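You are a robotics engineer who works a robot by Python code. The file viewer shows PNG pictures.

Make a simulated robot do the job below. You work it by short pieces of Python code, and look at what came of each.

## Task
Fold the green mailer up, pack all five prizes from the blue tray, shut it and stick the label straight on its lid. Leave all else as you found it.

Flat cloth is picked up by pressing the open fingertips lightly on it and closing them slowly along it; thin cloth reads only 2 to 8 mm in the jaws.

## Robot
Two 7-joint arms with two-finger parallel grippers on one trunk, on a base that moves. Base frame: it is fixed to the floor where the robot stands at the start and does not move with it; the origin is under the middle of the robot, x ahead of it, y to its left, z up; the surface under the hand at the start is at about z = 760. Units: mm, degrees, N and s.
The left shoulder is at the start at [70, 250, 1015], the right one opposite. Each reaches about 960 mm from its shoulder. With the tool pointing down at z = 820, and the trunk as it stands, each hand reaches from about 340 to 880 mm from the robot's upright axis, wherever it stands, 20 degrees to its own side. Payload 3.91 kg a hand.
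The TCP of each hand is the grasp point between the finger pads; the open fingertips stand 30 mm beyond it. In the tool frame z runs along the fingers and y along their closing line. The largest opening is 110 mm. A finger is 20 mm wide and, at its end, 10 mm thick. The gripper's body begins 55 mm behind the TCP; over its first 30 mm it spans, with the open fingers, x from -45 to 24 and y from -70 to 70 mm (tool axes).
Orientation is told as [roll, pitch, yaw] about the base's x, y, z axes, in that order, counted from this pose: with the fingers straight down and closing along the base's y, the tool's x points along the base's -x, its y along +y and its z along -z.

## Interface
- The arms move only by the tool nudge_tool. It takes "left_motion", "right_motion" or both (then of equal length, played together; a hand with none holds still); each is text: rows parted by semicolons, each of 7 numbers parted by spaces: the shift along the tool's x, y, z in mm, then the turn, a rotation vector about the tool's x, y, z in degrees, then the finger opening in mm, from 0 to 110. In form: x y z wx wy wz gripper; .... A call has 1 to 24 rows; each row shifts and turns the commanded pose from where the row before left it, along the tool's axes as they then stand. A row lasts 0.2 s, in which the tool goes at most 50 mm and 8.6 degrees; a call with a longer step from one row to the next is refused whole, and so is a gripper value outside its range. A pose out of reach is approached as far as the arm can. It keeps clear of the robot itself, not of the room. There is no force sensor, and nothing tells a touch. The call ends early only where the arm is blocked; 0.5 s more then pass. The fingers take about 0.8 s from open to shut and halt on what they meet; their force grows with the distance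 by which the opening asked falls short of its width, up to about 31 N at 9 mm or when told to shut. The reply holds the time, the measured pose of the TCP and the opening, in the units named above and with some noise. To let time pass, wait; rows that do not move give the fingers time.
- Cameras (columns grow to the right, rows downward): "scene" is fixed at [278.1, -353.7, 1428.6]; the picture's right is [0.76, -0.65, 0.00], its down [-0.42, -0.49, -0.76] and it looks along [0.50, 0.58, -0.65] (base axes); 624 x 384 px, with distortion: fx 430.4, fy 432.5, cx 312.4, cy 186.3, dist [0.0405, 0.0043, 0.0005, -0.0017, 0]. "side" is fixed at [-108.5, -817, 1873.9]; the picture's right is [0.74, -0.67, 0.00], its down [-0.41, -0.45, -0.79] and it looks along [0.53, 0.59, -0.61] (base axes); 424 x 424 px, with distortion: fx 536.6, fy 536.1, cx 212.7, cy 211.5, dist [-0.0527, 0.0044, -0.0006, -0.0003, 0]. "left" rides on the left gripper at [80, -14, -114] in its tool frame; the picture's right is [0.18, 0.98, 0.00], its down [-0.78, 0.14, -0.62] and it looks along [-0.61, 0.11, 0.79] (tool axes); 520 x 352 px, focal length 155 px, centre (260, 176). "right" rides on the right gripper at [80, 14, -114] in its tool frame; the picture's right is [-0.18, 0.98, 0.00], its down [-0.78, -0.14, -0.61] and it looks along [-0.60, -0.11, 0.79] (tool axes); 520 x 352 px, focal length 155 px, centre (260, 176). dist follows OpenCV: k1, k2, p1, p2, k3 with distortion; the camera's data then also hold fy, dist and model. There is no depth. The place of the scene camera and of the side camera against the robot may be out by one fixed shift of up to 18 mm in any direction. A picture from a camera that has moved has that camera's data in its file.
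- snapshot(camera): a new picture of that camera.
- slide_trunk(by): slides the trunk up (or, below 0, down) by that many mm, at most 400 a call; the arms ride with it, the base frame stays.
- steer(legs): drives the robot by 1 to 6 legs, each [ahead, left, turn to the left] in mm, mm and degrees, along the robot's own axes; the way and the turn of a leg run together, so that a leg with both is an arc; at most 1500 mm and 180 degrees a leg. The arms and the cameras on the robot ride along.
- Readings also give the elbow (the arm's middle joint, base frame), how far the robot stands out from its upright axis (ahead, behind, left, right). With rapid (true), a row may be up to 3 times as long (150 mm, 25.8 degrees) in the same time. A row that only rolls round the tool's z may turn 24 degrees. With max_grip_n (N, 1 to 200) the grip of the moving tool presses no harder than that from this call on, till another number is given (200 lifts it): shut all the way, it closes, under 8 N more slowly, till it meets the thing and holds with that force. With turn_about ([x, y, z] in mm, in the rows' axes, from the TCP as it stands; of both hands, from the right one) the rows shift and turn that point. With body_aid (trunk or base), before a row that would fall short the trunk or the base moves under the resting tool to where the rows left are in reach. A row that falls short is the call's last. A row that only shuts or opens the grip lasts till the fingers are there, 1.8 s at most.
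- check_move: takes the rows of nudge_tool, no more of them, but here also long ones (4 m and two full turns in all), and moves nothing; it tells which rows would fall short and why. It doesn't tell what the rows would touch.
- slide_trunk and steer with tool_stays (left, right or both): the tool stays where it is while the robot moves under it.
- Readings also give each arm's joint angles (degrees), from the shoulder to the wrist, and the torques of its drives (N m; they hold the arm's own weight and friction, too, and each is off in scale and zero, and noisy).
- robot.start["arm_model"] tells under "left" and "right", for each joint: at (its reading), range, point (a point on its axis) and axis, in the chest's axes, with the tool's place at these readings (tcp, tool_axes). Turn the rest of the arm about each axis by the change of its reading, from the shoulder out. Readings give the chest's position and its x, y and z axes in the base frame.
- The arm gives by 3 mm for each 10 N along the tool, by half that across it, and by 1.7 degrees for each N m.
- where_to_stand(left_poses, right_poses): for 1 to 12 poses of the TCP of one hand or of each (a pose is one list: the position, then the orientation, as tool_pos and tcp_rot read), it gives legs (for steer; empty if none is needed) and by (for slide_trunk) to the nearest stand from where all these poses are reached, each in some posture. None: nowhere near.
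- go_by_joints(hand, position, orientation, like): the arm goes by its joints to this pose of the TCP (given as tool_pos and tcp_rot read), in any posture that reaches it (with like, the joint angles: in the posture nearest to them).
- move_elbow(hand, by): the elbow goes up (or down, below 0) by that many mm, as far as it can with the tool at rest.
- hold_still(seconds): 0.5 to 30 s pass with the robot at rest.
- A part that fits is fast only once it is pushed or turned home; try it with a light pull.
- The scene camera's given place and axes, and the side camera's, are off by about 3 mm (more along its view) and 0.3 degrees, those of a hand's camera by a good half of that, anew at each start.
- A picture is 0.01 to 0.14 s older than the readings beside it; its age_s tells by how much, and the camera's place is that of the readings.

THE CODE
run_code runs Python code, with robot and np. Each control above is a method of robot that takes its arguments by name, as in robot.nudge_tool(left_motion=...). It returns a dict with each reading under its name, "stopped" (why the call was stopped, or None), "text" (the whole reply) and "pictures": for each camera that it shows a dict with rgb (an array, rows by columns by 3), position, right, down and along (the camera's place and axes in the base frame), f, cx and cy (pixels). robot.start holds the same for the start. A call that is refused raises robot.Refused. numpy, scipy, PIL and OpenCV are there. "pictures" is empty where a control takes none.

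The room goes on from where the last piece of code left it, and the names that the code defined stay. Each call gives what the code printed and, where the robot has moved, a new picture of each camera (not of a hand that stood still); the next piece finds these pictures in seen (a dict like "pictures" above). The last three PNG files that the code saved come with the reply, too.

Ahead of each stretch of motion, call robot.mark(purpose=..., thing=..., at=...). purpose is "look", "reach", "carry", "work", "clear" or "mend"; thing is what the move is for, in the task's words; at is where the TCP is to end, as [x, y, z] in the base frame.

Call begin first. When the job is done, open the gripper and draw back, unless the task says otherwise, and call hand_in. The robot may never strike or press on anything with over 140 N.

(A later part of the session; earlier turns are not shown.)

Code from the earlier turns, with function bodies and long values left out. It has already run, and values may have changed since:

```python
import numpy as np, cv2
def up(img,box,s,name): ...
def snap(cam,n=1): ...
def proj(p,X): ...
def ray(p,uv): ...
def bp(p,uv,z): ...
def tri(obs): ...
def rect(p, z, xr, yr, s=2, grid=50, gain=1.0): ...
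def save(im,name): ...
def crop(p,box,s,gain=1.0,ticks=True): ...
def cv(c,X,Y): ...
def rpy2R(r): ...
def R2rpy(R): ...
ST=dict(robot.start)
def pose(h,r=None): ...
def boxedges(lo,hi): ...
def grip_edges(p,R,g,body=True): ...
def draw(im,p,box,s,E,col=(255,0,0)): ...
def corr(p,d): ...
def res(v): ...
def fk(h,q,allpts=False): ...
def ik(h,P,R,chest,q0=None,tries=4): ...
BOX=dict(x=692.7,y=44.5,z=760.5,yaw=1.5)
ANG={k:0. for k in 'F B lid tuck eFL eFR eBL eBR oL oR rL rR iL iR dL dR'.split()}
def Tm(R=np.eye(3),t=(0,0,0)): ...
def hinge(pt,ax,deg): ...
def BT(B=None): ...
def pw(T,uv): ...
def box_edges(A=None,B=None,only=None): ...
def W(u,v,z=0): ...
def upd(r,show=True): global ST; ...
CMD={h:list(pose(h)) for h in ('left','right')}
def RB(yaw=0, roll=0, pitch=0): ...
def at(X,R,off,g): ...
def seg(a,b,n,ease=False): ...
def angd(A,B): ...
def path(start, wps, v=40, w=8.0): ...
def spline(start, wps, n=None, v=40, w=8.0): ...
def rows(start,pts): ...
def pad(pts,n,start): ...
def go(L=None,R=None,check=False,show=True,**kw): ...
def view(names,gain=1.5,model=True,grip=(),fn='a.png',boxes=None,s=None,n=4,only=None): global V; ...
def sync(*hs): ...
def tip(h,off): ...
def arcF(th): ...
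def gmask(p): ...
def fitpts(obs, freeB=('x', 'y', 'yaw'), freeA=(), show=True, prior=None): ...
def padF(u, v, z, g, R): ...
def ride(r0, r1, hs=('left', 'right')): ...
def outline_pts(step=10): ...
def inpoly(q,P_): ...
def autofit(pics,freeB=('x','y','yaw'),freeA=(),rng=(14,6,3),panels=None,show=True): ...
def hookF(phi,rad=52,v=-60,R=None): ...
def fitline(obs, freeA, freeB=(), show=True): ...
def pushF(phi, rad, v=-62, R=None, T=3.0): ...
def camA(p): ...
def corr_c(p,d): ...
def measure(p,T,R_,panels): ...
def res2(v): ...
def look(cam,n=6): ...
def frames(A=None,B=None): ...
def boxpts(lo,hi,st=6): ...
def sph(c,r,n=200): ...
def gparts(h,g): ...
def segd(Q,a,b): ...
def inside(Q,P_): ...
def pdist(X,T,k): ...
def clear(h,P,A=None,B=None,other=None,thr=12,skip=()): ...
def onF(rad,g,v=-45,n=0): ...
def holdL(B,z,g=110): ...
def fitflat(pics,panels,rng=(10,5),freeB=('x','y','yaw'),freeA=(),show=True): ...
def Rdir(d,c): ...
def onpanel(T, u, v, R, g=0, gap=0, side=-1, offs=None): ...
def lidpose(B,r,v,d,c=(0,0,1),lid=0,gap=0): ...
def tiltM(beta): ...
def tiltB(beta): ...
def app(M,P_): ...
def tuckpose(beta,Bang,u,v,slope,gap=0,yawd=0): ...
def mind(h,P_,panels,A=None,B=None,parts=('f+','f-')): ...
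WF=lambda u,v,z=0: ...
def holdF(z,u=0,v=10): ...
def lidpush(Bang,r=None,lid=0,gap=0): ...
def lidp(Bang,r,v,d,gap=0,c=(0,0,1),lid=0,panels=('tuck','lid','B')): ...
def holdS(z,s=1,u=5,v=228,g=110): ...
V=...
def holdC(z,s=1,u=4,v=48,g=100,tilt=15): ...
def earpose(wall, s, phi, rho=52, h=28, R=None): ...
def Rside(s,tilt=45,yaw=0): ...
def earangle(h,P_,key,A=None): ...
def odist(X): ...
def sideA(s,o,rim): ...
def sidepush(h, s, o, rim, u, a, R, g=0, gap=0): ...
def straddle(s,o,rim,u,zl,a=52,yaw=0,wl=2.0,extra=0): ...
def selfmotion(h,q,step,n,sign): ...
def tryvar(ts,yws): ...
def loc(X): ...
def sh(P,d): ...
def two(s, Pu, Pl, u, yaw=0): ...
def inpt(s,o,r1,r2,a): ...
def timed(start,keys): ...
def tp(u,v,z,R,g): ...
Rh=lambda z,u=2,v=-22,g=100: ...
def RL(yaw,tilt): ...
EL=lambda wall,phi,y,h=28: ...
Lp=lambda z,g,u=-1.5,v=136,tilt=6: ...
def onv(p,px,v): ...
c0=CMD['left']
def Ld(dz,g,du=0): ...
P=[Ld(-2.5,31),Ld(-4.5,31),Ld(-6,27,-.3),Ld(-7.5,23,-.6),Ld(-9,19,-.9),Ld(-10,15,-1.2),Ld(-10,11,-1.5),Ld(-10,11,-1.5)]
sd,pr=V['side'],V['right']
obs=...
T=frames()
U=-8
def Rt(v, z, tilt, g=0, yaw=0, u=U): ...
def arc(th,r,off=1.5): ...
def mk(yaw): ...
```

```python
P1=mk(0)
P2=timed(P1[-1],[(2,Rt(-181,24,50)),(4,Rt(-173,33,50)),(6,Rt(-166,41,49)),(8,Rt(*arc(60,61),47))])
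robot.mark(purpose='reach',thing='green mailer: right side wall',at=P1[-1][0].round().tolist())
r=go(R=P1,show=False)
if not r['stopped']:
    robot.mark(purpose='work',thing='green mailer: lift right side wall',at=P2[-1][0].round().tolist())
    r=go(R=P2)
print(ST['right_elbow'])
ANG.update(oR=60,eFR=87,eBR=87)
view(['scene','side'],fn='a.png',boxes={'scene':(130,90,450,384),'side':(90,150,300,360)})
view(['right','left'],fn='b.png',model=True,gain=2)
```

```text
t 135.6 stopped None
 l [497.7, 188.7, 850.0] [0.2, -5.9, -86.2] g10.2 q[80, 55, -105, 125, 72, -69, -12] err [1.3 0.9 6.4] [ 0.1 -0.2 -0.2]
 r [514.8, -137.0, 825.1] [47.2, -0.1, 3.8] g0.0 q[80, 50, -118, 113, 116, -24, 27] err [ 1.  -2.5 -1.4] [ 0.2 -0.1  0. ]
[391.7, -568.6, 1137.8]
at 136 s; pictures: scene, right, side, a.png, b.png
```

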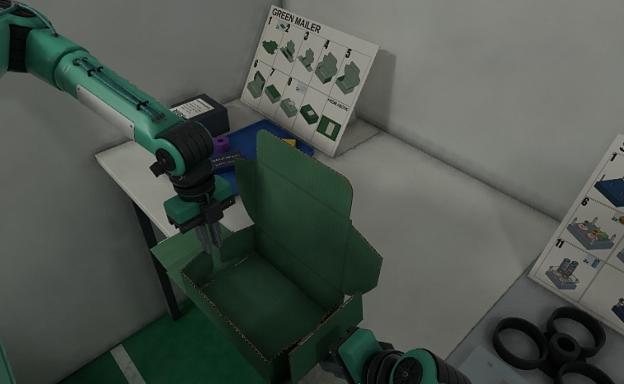

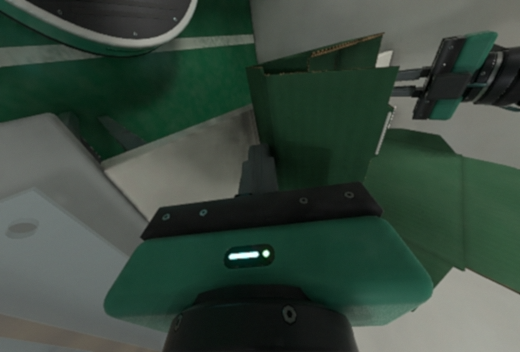

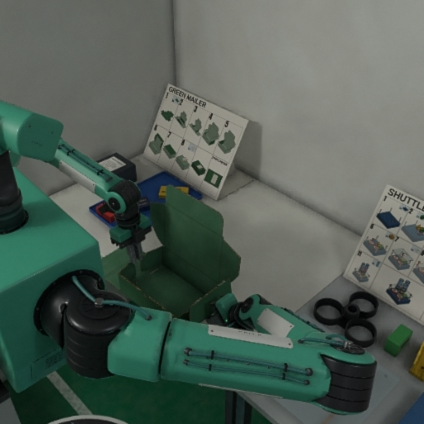

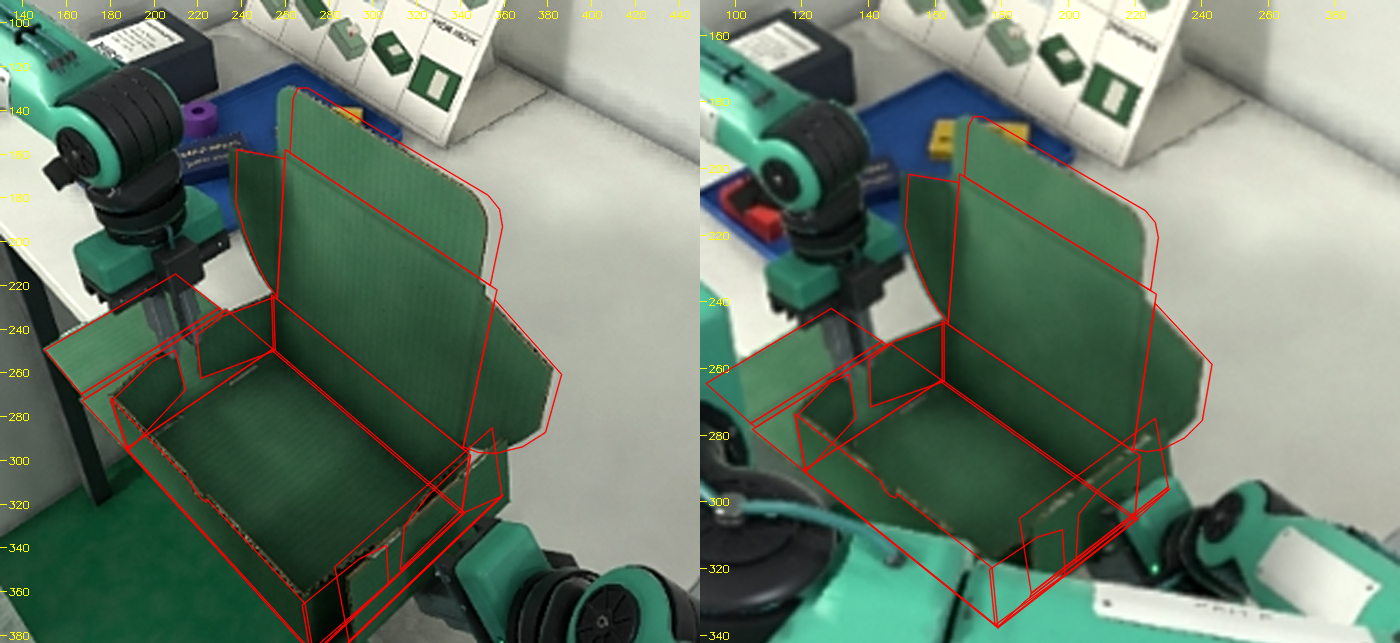

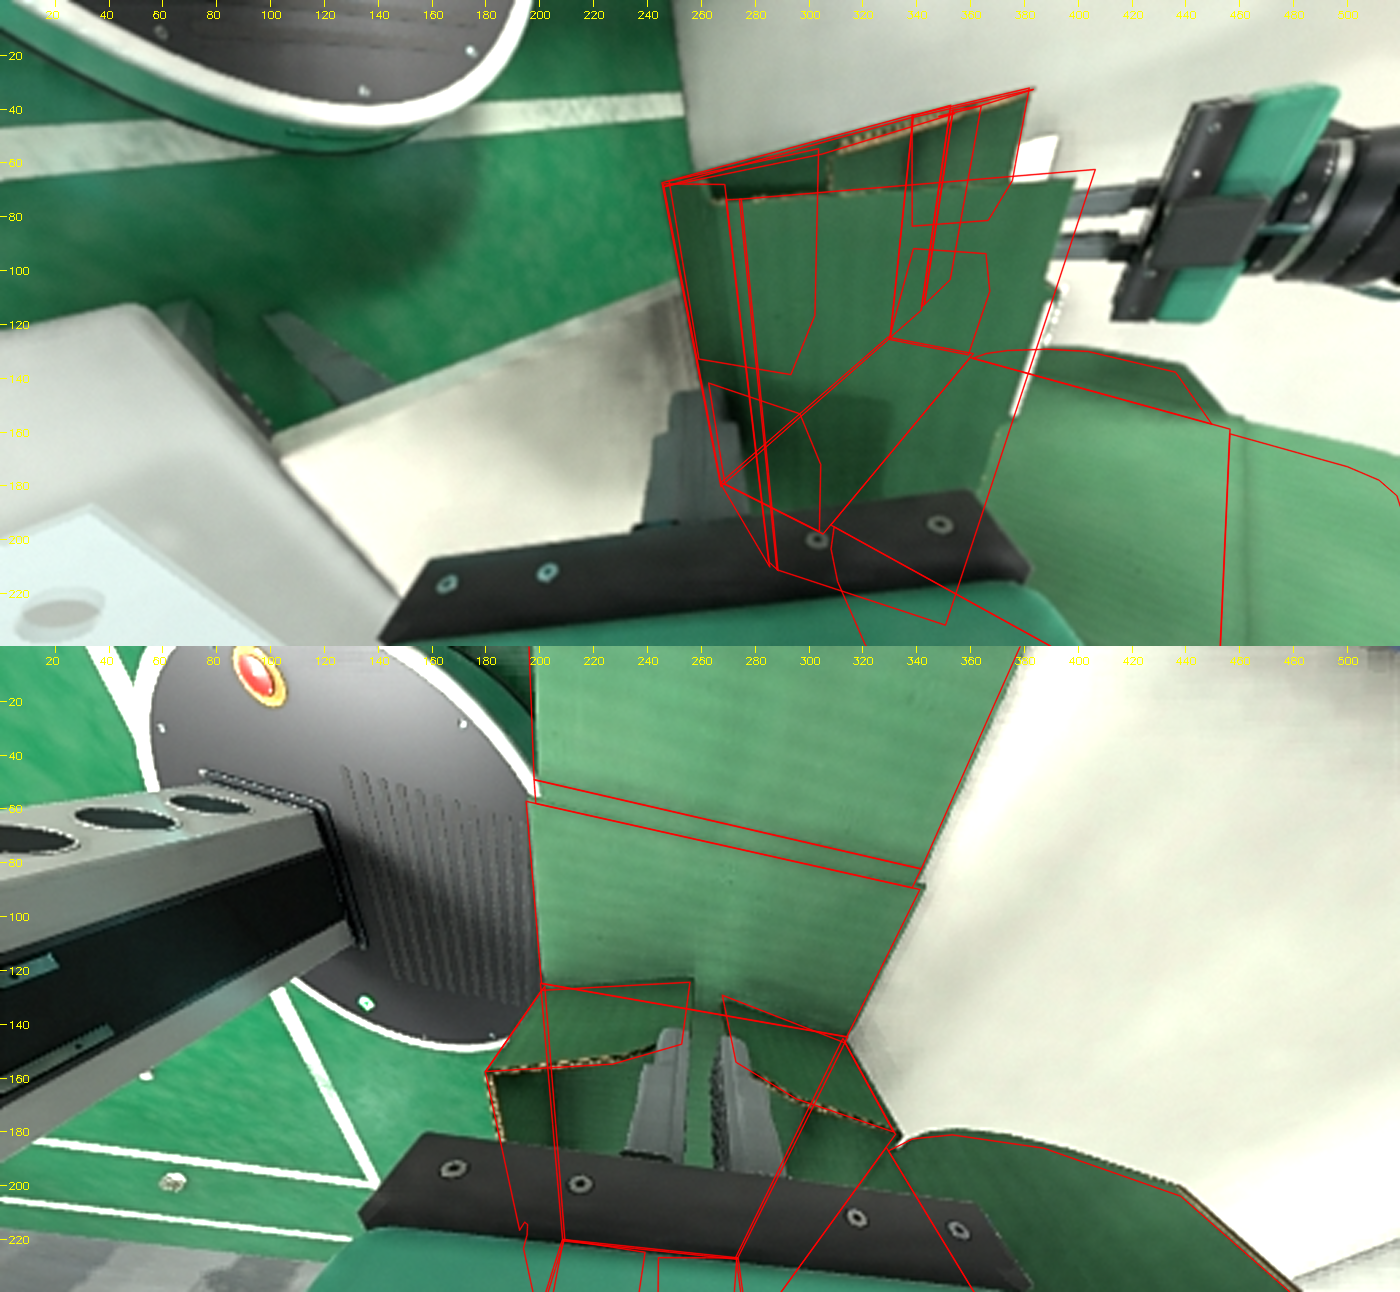

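```python
ps=V['scene']
save(crop(ps,(240,270,390,384),9,2.6),'a.png')
save(crop(V['right'],(230,20,410,130),8,2.6),'b.png')
```

```text
at 136 s; pictures: a.png, b.png
```

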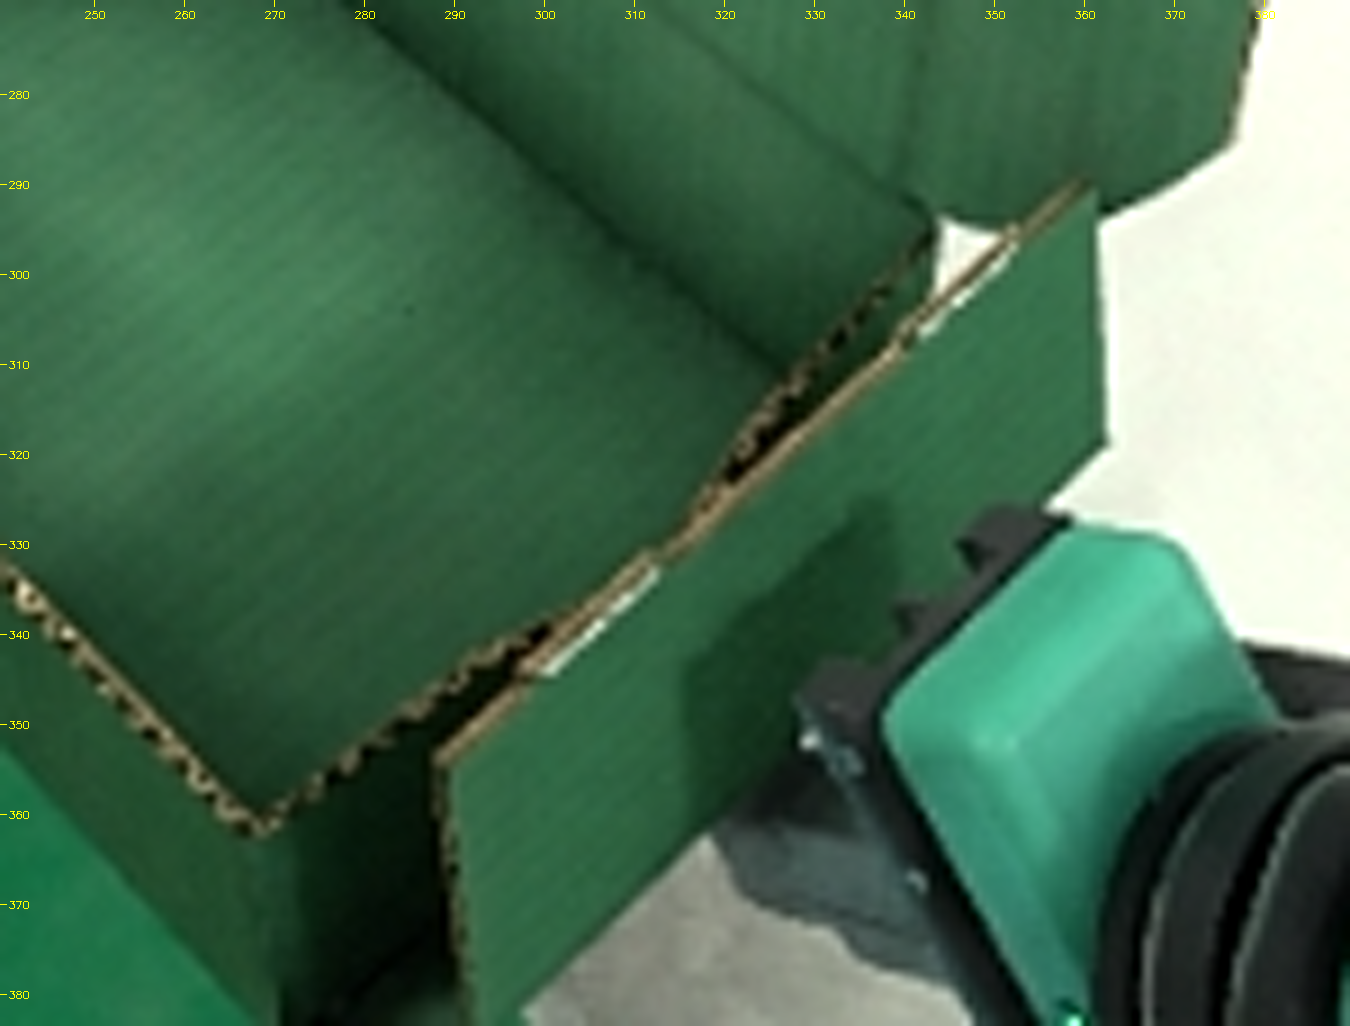

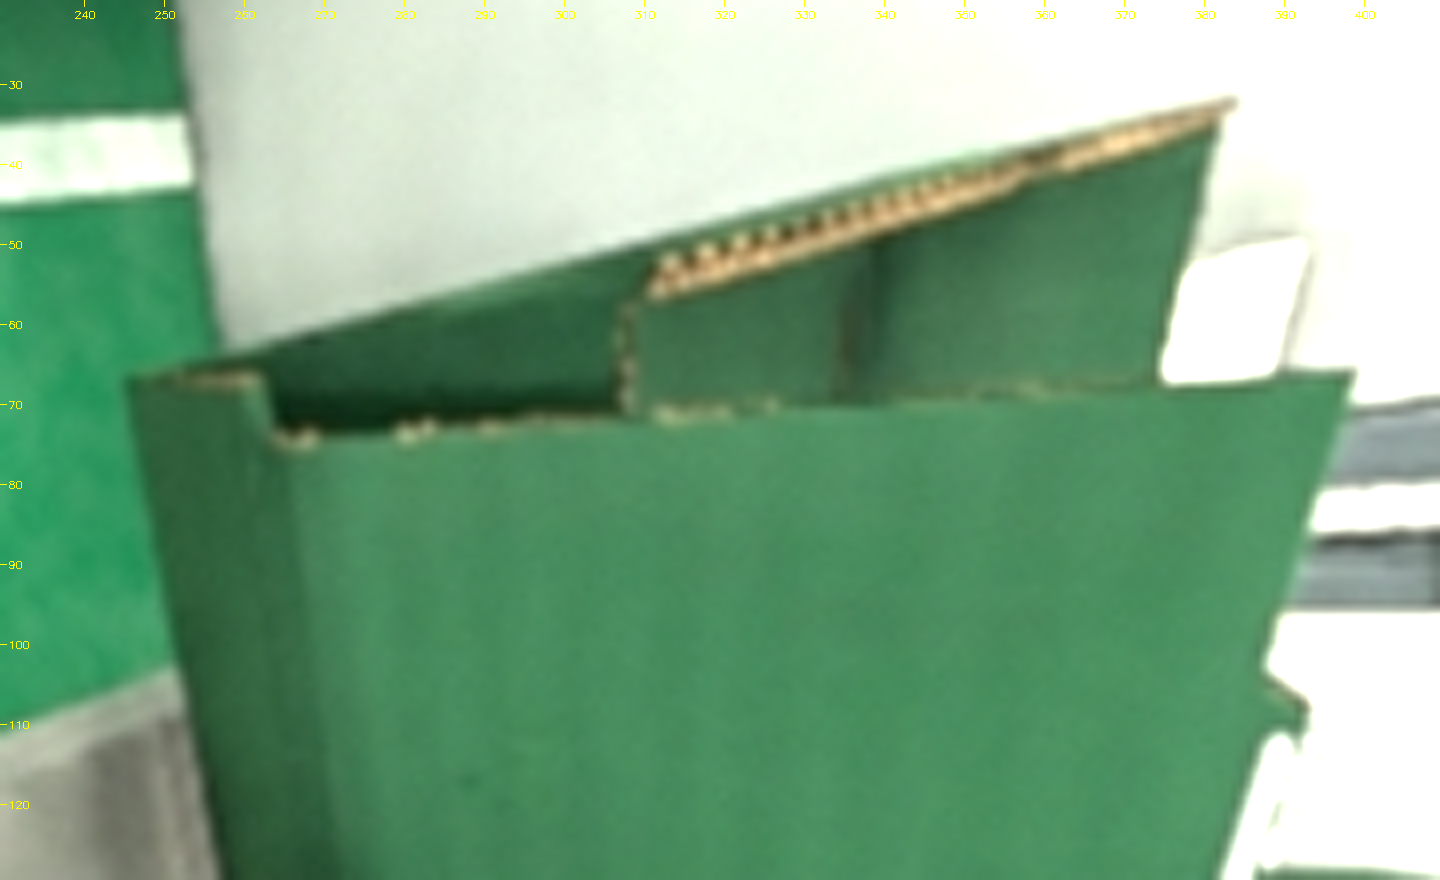

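```python
pr,pl=V['right'],V['left']
obs=[(ps,'F',(-151,-121,-1.5),(268,361.5)),(ps,'B',(152,-121,-1.5),(343,294.5)),(ps,'iR',(-73,-274,-1.5),(288.5,354)),(ps,'iR',(73,-274,-1.5),(360,289.5)),(ps,'iR',(76,-202.5,-3),(363,318.5)),
(ps,'eFR',(-147.5,-170,-1.5),(293,343)),(ps,'eBR',(147.5,-170,-1.5),(324,316)),
(pr,'floor',(-80,-124,-2),(245.5,66.5)),(pr,'oR',(-79.5,-195.5,-3),(260.5,67.5)),(pr,'iR',(-76,-202.5,-3),(266.5,75)),(pr,'iR',(-73,-274,-3),(398.5,66)),(pr,'F',(-151,-121,-1.5),(310.5,54.5)),(pr,'F',(-151,121,-1.5),(383,33)),
(pl,'floor',(80,123),(314,145)),(pl,'floor',(-80,123),(201.5,126)),(pl,'F',(-151,121,-1.5),(180.5,158)),(pl,'B',(152,121,-1.5),(333.5,183))]
fitpts(obs,freeB=('x','y','z','yaw','roll'),freeA=('F','B','oR','iR','eFR','eBR'))
```

```text
{'x': np.float64(510.3), 'y': np.float64(50.4), 'z': np.float64(765.2), 'yaw': np.float64(3.3), 'roll': np.float64(-0.2)} {'F': np.float64(89.6), 'B': np.float64(87.2), 'oR': np.float64(54.3), 'iR': np.float64(26.5), 'eFR': np.float64(88.9), 'eBR': np.float64(87.4)} res [-0.5  1.8  0.8  1.8 -0.8  0.4  0.3  0.4 -0.3  1.2  0.1 -0.1  0.  -0.
  0.8  0.2 -0.6  1.6 -0.3 -0.1  3.2  0.1 -1.2  0.7  1.7  0.4  1.7  0.1
 -0.7 -1.8 -0.4 -0.6  0.1 -1.4]
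at 136 s; pictures: none, as the robot has not moved
```

```python
BOX.update(z=764.3,roll=0)
for o,r1,r2 in ((90,25,35),(90,30,45),(90,38,52),(90,45,65),(90,55,80),(90,65,90),(90,75,95),(90,90,90)): print(o,r1,r2,inpt(-1,o,r1,r2,45))
keys=[(1,Rt(-161,67,46,0)),(2,Rt(-158,90,45,6)),(3,Rt(-150,113,45,18)),(4,Rt(-128,125,45,36)),(5,Rt(-104,124,45,52)),
(6,two(-1,(-88,110),(-133,65),U)),(7,two(-1,(-80,101),(-128,56),U)),(9,two(-1,(-74,79),(-127.5,41),U)),(11,two(-1,(-75,62),(-127.5,32),U))]
P3=timed(CMD['right'],keys)
print([round(p[2]) for p in P3])
for i,p in enumerate(P3): print(i+1,clear('right',p,other=pose('left'),thr=14,skip=('oR','rR','iR')))
r=go(R=P3,check=True)
```

```text
90 25 35 [-81.8 101.1]
90 30 45 [-76.4  90.2]
90 38 52 [-73.7  78. ]
90 45 65 [-75.3  62. ]
90 55 80 [-84.4  44.3]
90 65 90 [-96.3  33.8]
90 75 95 [-106.9   28.8]
90 90 90 [-114.5   26. ]
[0, 6, 18, 36, 52, 64, 66, 66, 66, 64, 60]
1 
2 
3 
4 
5 
6 f--eFR 10, f--eBR 12
7 f--eFR 4, f--eBR 6
8 f--eFR 3, f--eBR 5
9 f--eFR 4, f--eBR 5
10 f--eFR 4, f--eBR 5
11 f--eFR 4, f--eBR 5
11 rows: every row is in reach
at 136 s; pictures: scene, side
```

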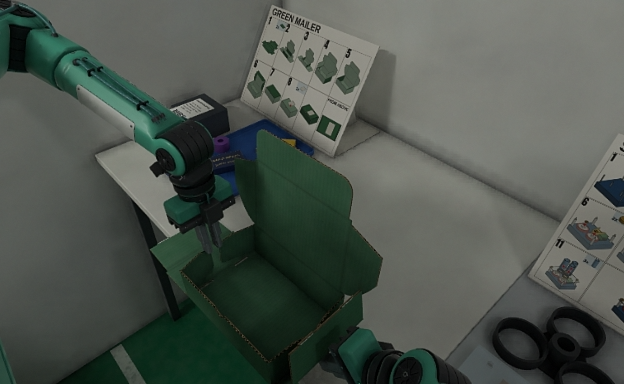

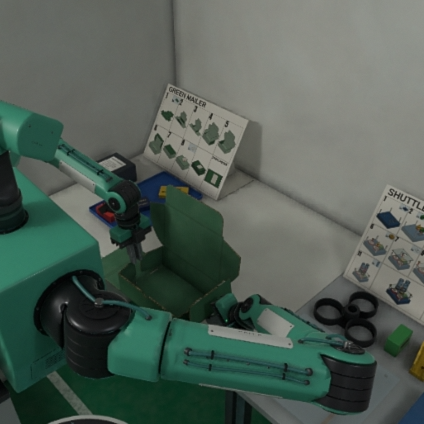

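```python
def qg(P,g0):
    out=[]
    for p in P:
        if abs(p[2]-g0)>=3.1: g0=p[2]
        out.append([p[0],p[1],g0])
    return out
P3=qg(P3,CMD['right'][2])
robot.mark(purpose='work',thing='green mailer: roll right inner wall over the ears',at=P3[-1][0].round().tolist())
r=go(R=P3); print(ST['right_joint torques'])
ANG.update(oR=90,rR=45,iR=65,eFR=90,eBR=90)
view(['scene','side'],fn='a.png',boxes={'scene':(130,90,450,384),'side':(90,150,300,360)})
view(['right'],fn='b.png',model=True,gain=2,boxes={'right':(150,0,420,220)})
```

```text
t 139.1 stopped None
 l [497.6, 189.0, 849.7] [0.2, -5.7, -85.8] g10.3 q[81, 54, -106, 125, 72, -68, -12] err [1.2 1.2 6.1] [ 0.3 -0.2  0.2]
 r [509.0, -67.2, 837.8] [29.9, 0.1, 3.3] g60.8 q[94, 32, -127, 116, 83, -28, 78] err [-0.1 -1.2  0.5] [ 0.1  0.1 -0. ]
[19.28, -0.12, 6.98, 2.44, -0.05, 0.23, 0.06]
at 139 s; pictures: scene, right, side, a.png, b.png
```

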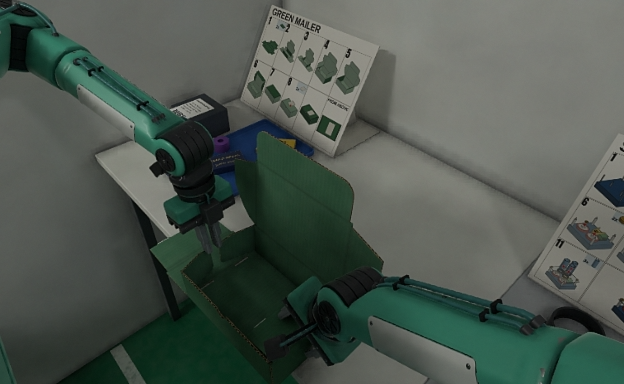

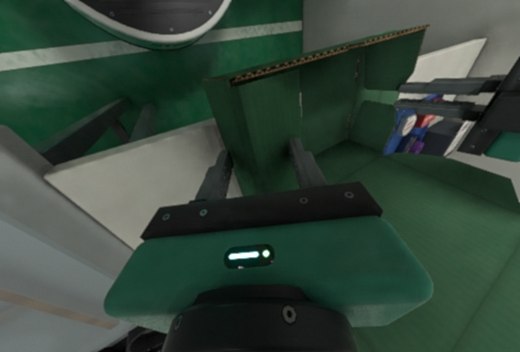

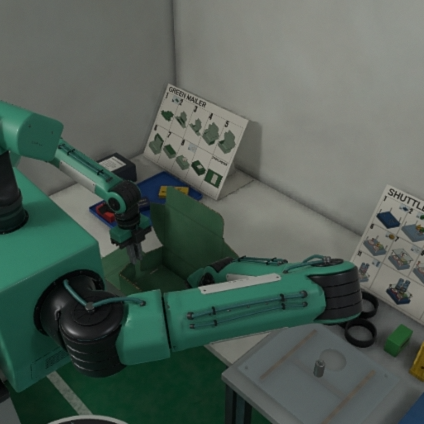

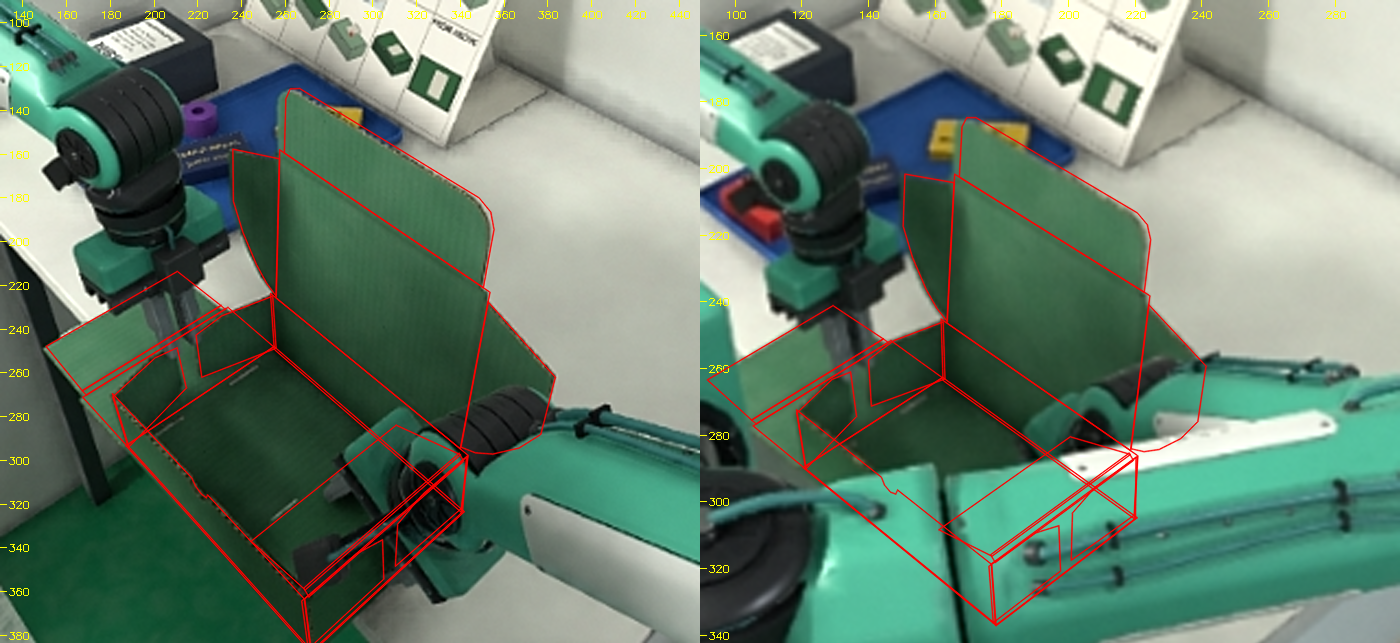

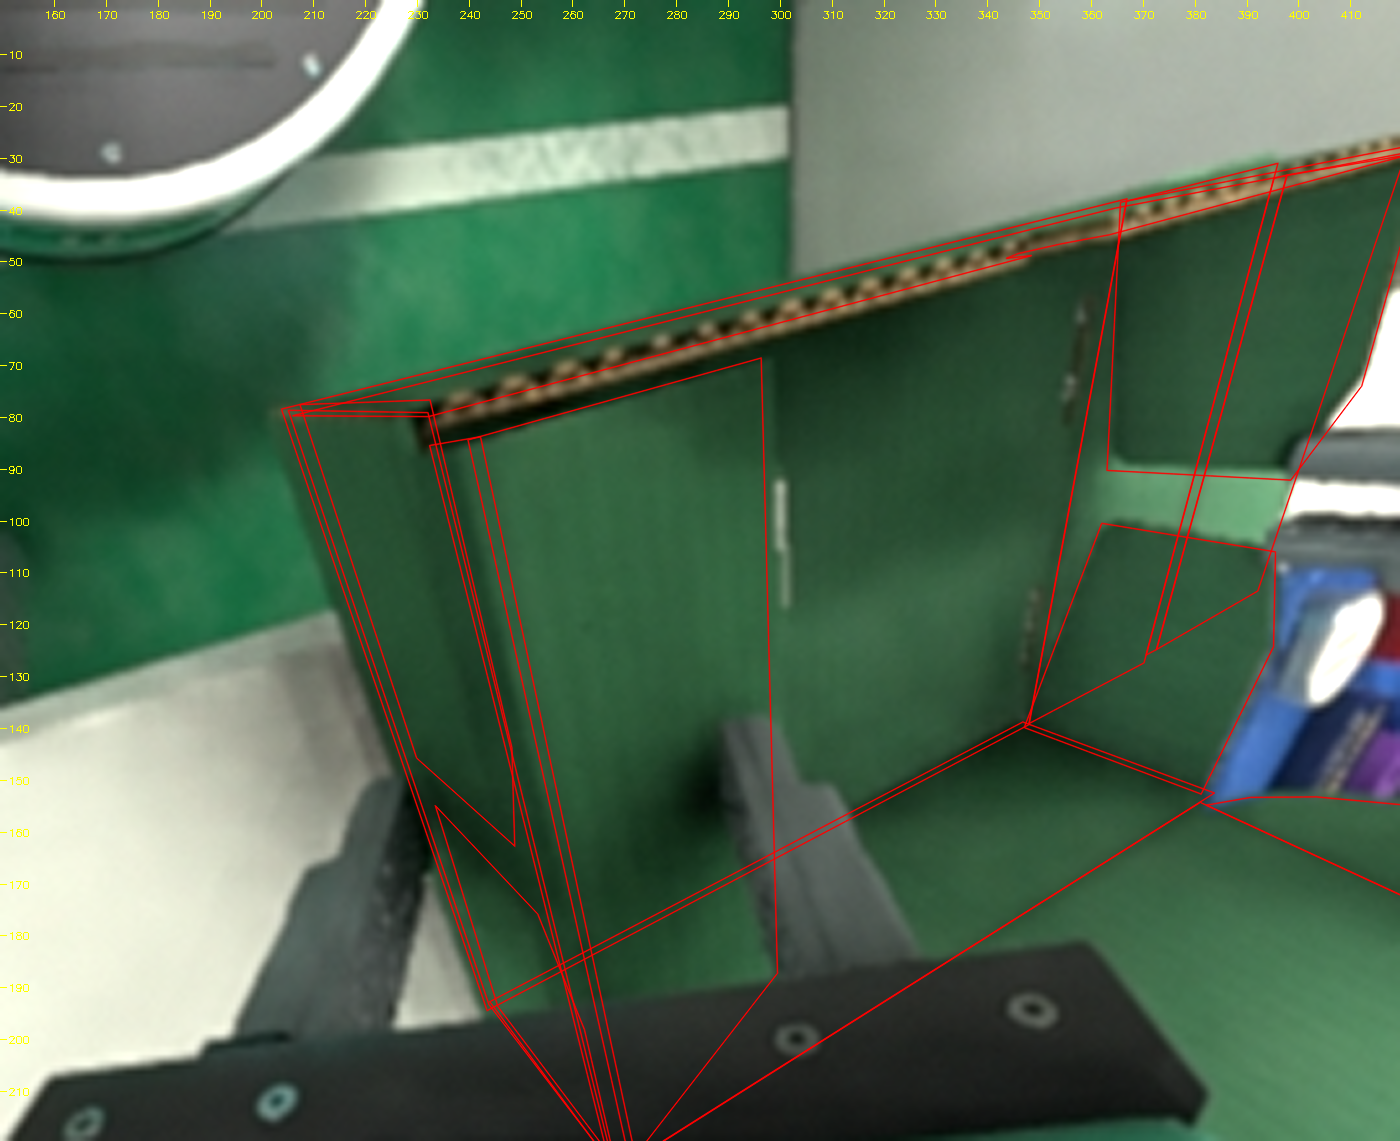

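```python
keys=[(2,two(-1,(-84,44),(-126,25),U)),(4,two(-1,(-96,32.5),(-125.5,21),U)),(6,two(-1,(-106,26),(-125,20.5),U)),(8,tp(U,-119.5,20,Rside(-1,0,0),11)),(9,tp(U,-119.5,20,Rside(-1,0,0),5)),(11,tp(U,-119.5,20,Rside(-1,0,0),5))]
P4=qg(timed(CMD['right'],keys),CMD['right'][2])
print([round(p[2]) for p in P4])
for i,p in enumerate(P4): print(i+1,clear('right',p,other=pose('left'),thr=16,skip=('oR','rR','iR','eFR','eBR')))
r=go(R=P4,check=True)
if 'every row' in r['text']:
    robot.mark(purpose='work',thing='green mailer: press right inner wall out against the ears',at=P4[-1][0].round().tolist())
    r=go(R=P4); print(ST['right_joint torques'])
    ANG.update(oR=90,rR=90,iR=90)
    view(['scene','side'],fn='a.png',boxes={'scene':(130,90,450,384),'side':(90,150,300,360)})
    view(['right'],fn='b.png',model=False,gain=2.4,boxes={'right':(150,0,420,220)})
```

```text
[53, 46, 39, 32, 25, 20, 15, 11, 5, 5, 5]
1 
2 
3 
4 
5 
6 
7 
8 
9 
10 
11 
11 rows: every row is in reach
t 142.4 stopped None
 l [497.6, 188.9, 849.9] [0.1, -5.7, -86.2] g10.9 q[80, 54, -106, 125, 72, -69, -12] err [1.2 1.1 6.3] [ 0.3 -0.1 -0.2]
 r [509.6, -71.0, 819.0] [0.1, 0.1, 3.7] g8.8 q[97, 16, -128, 112, 82, -54, 92] err [ 0.3 -1.6  4.7] [0.1 0.1 0.4]
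[19.36, -0.07, 6.18, -1.48, -0.79, 0.66, 0.12]
at 142 s; pictures: scene, right, side, a.png, b.png
```

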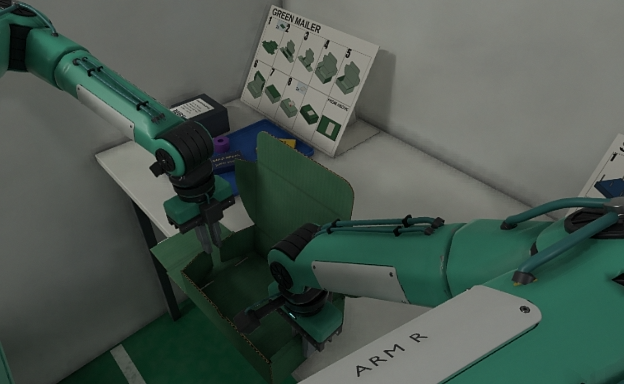

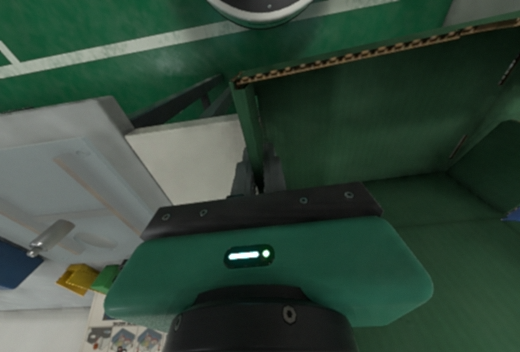

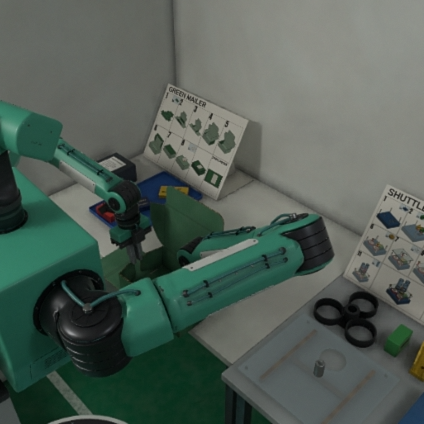

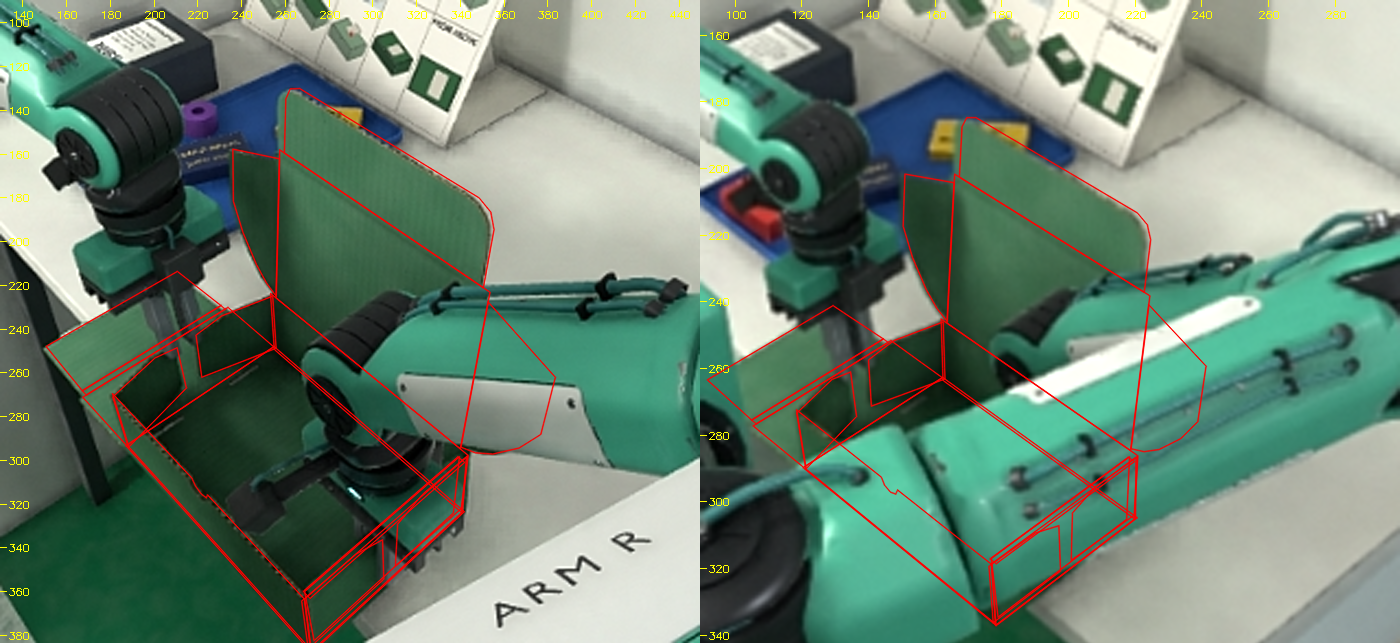

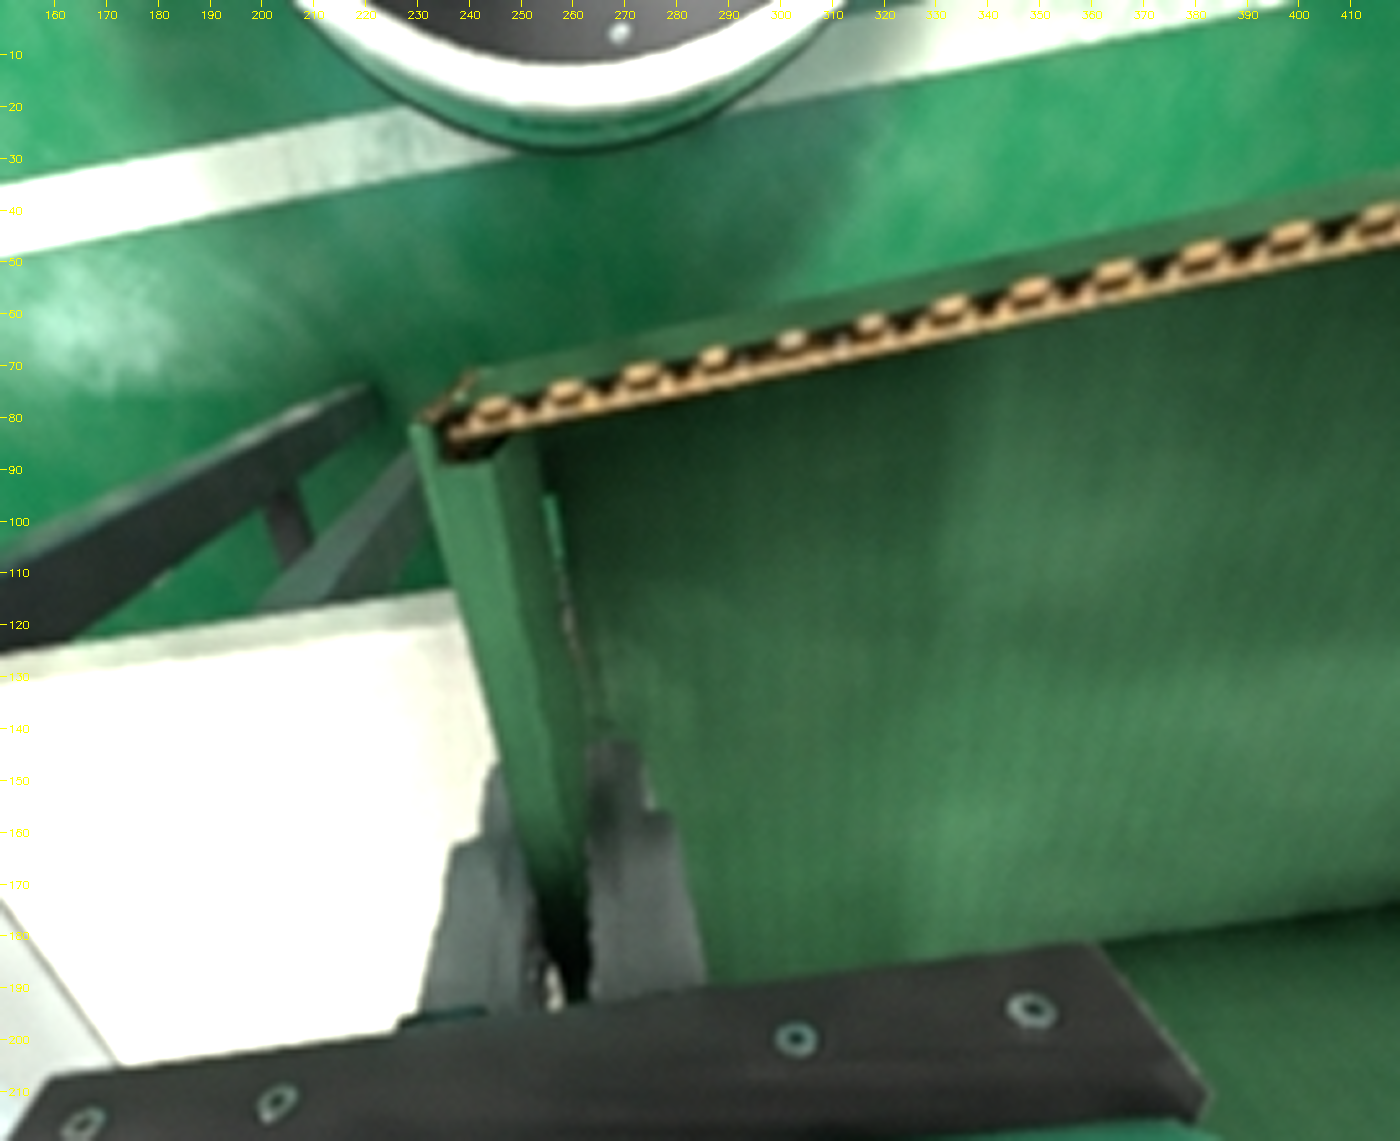

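```python
print(ST['text'])
print([k for k in ST.keys()])
pr=look('right',10)
im=crop(pr,(220,60,290,160),14,3.0); draw(im,pr,(220,60,290,160),14,box_edges(only=('oR','rR','iR','floor'))); save(np.hstack([crop(pr,(220,60,290,160),14,3.0),im])[:, :],'a.png')
```

```text
t: 142.4
left_tool_pos: [497.6, 188.9, 849.9]
left_tcp_rot: [0.1, -5.7, -86.2]
left_finger_gap: 10.9
left_joint angles: [80.3, 54.3, -105.9, 124.7, 72.2, -68.6, -12.3]
left_joint torques: [10.79, -0.05, 3.38, 0.91, 0.32, 1.17, 0.15]
left_elbow: [379.6, 542.4, 1145.3]
right_tool_pos: [509.6, -71.0, 819.0]
right_tcp_rot: [0.1, 0.1, 3.7]
right_finger_gap: 8.8
right_joint angles: [96.6, 16.4, -128.2, 111.6, 81.9, -54.0, 91.8]
right_joint torques: [19.36, -0.07, 6.18, -1.48, -0.79, 0.66, 0.12]
right_elbow: [517.3, -369.5, 1221.0]
right joints allow a turn about the tool's z of: [80.0, -260.0]
trunk travel left (down, up): [-628.0, 312.0]
robot x, y, heading: [62.3, -20.1, -0.3]
stands out: [521.0, 290.0, 639.0, 424.0]
chest position: [63.6, -19.6, 1195.4]
chest axes: [[1.0, -0.0041, -0.0013], [0.0041, 1.0, -0.0006], [0.0013, 0.0006, 1.0]]
['stopped', 'text', 't', 'left_tool_pos', 'left_tcp_rot', 'left_finger_gap', 'left_joint angles', 'left_joint torques', 'left_elbow', 'right_tool_pos', 'right_tcp_rot', 'right_finger_gap', 'right_joint angles', 'right_joint torques', 'right_elbow', "right joints allow a turn about the tool's z of", 'trunk travel left (down, up)', 'robot x, y, heading', 'stands out', 'chest position', 'chest axes', 'pictures']
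at 142 s; pictures: a.png
```

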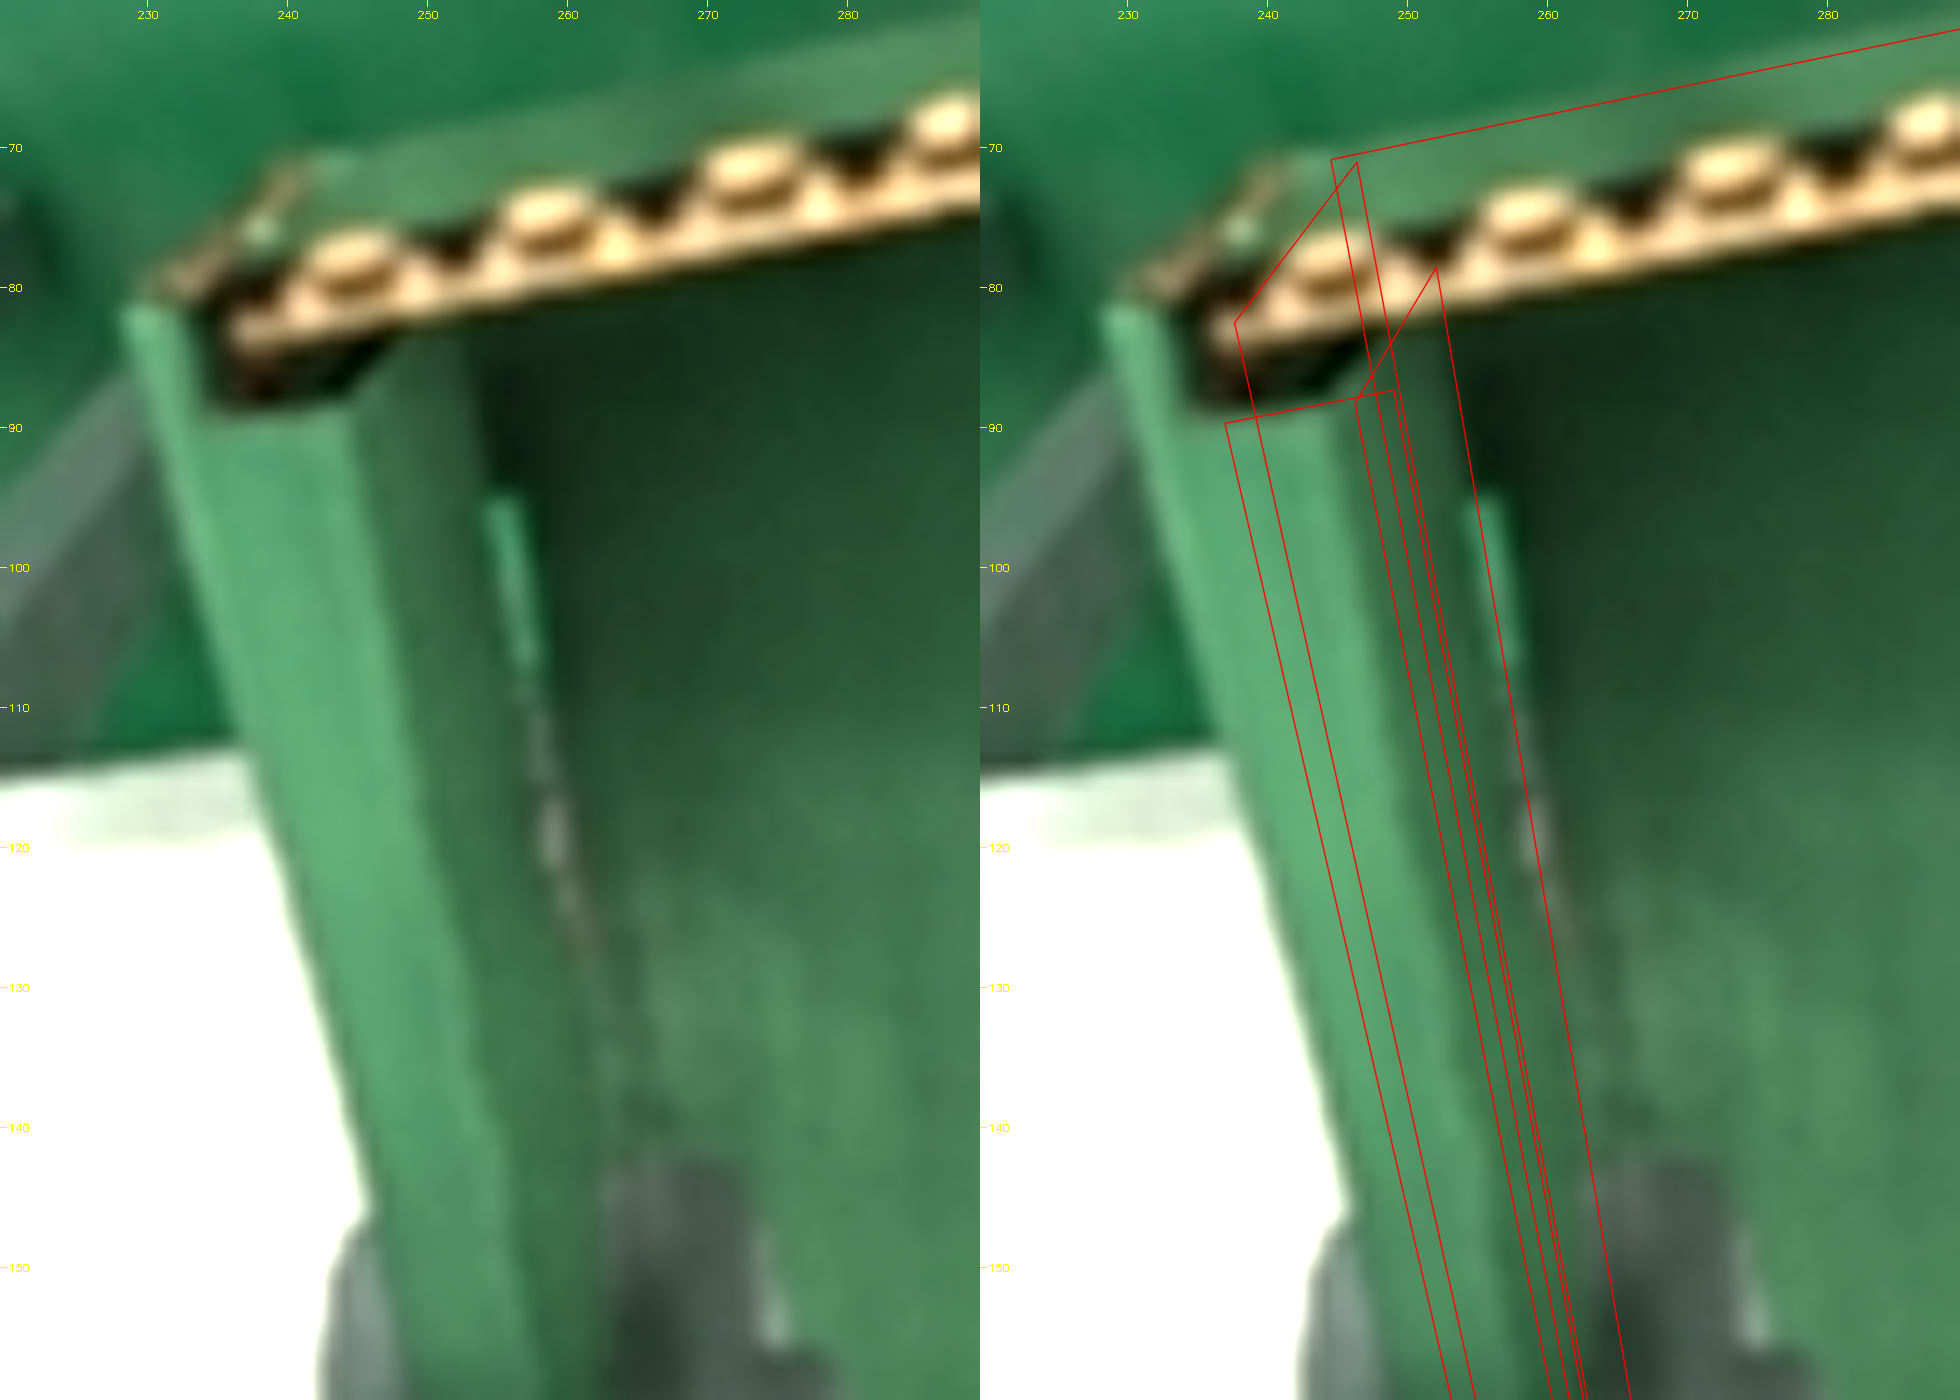

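```python
R00=Rside(-1,0,0)
P=[tp(U,-120,20,R00,0),tp(U,-120,17,R00,0),tp(U,-120,15,R00,0),tp(U,-120,15,R00,0)]
robot.mark(purpose='work',thing='green mailer: press right tabs home',at=P[-1][0].round().tolist())
r=go(R=P)
a1=look('right',6)
P=[tp(U,-120,22,R00,0),tp(U,-118,26,R00,18),tp(U,-114,28,R00,34),tp(U,-114,28,R00,34)]
robot.mark(purpose='clear',thing='green mailer: right side wall',at=P[-1][0].round().tolist())
r=go(R=P)
a2=look('right',6)
save(np.hstack([crop(a1,(210,50,320,200),6,3.0),crop(a2,(210,50,320,200),6,3.0)]),'a.png')
```

```text
t 149.2 stopped None
 l [497.5, 189.0, 849.9] [0.3, -5.8, -86.2] g11.2 q[80, 54, -105, 125, 72, -69, -13] err [1.1 1.2 6.3] [ 0.2 -0.3 -0.2]
 r [509.7, -72.1, 815.6] [-0.2, 0.0, 3.6] g8.6 q[96, 16, -128, 111, 82, -54, 92] err [ 0.4 -2.2  6.3] [-0.2 -0.   0.3]
t 151.9 stopped None
 l [497.1, 188.8, 850.3] [0.1, -5.8, -86.0] g10.7 q[80, 54, -106, 125, 72, -68, -12] err [0.7 1.  6.7] [ 0.2 -0.1  0. ]
 r [509.3, -66.6, 821.8] [0.0, 0.3, 3.6] g34.6 q[96, 16, -128, 111, 82, -54, 92] err [ 0.3 -2.7 -0.5] [-0.   0.3  0.3]
at 152 s; pictures: scene, right, side, a.png
```

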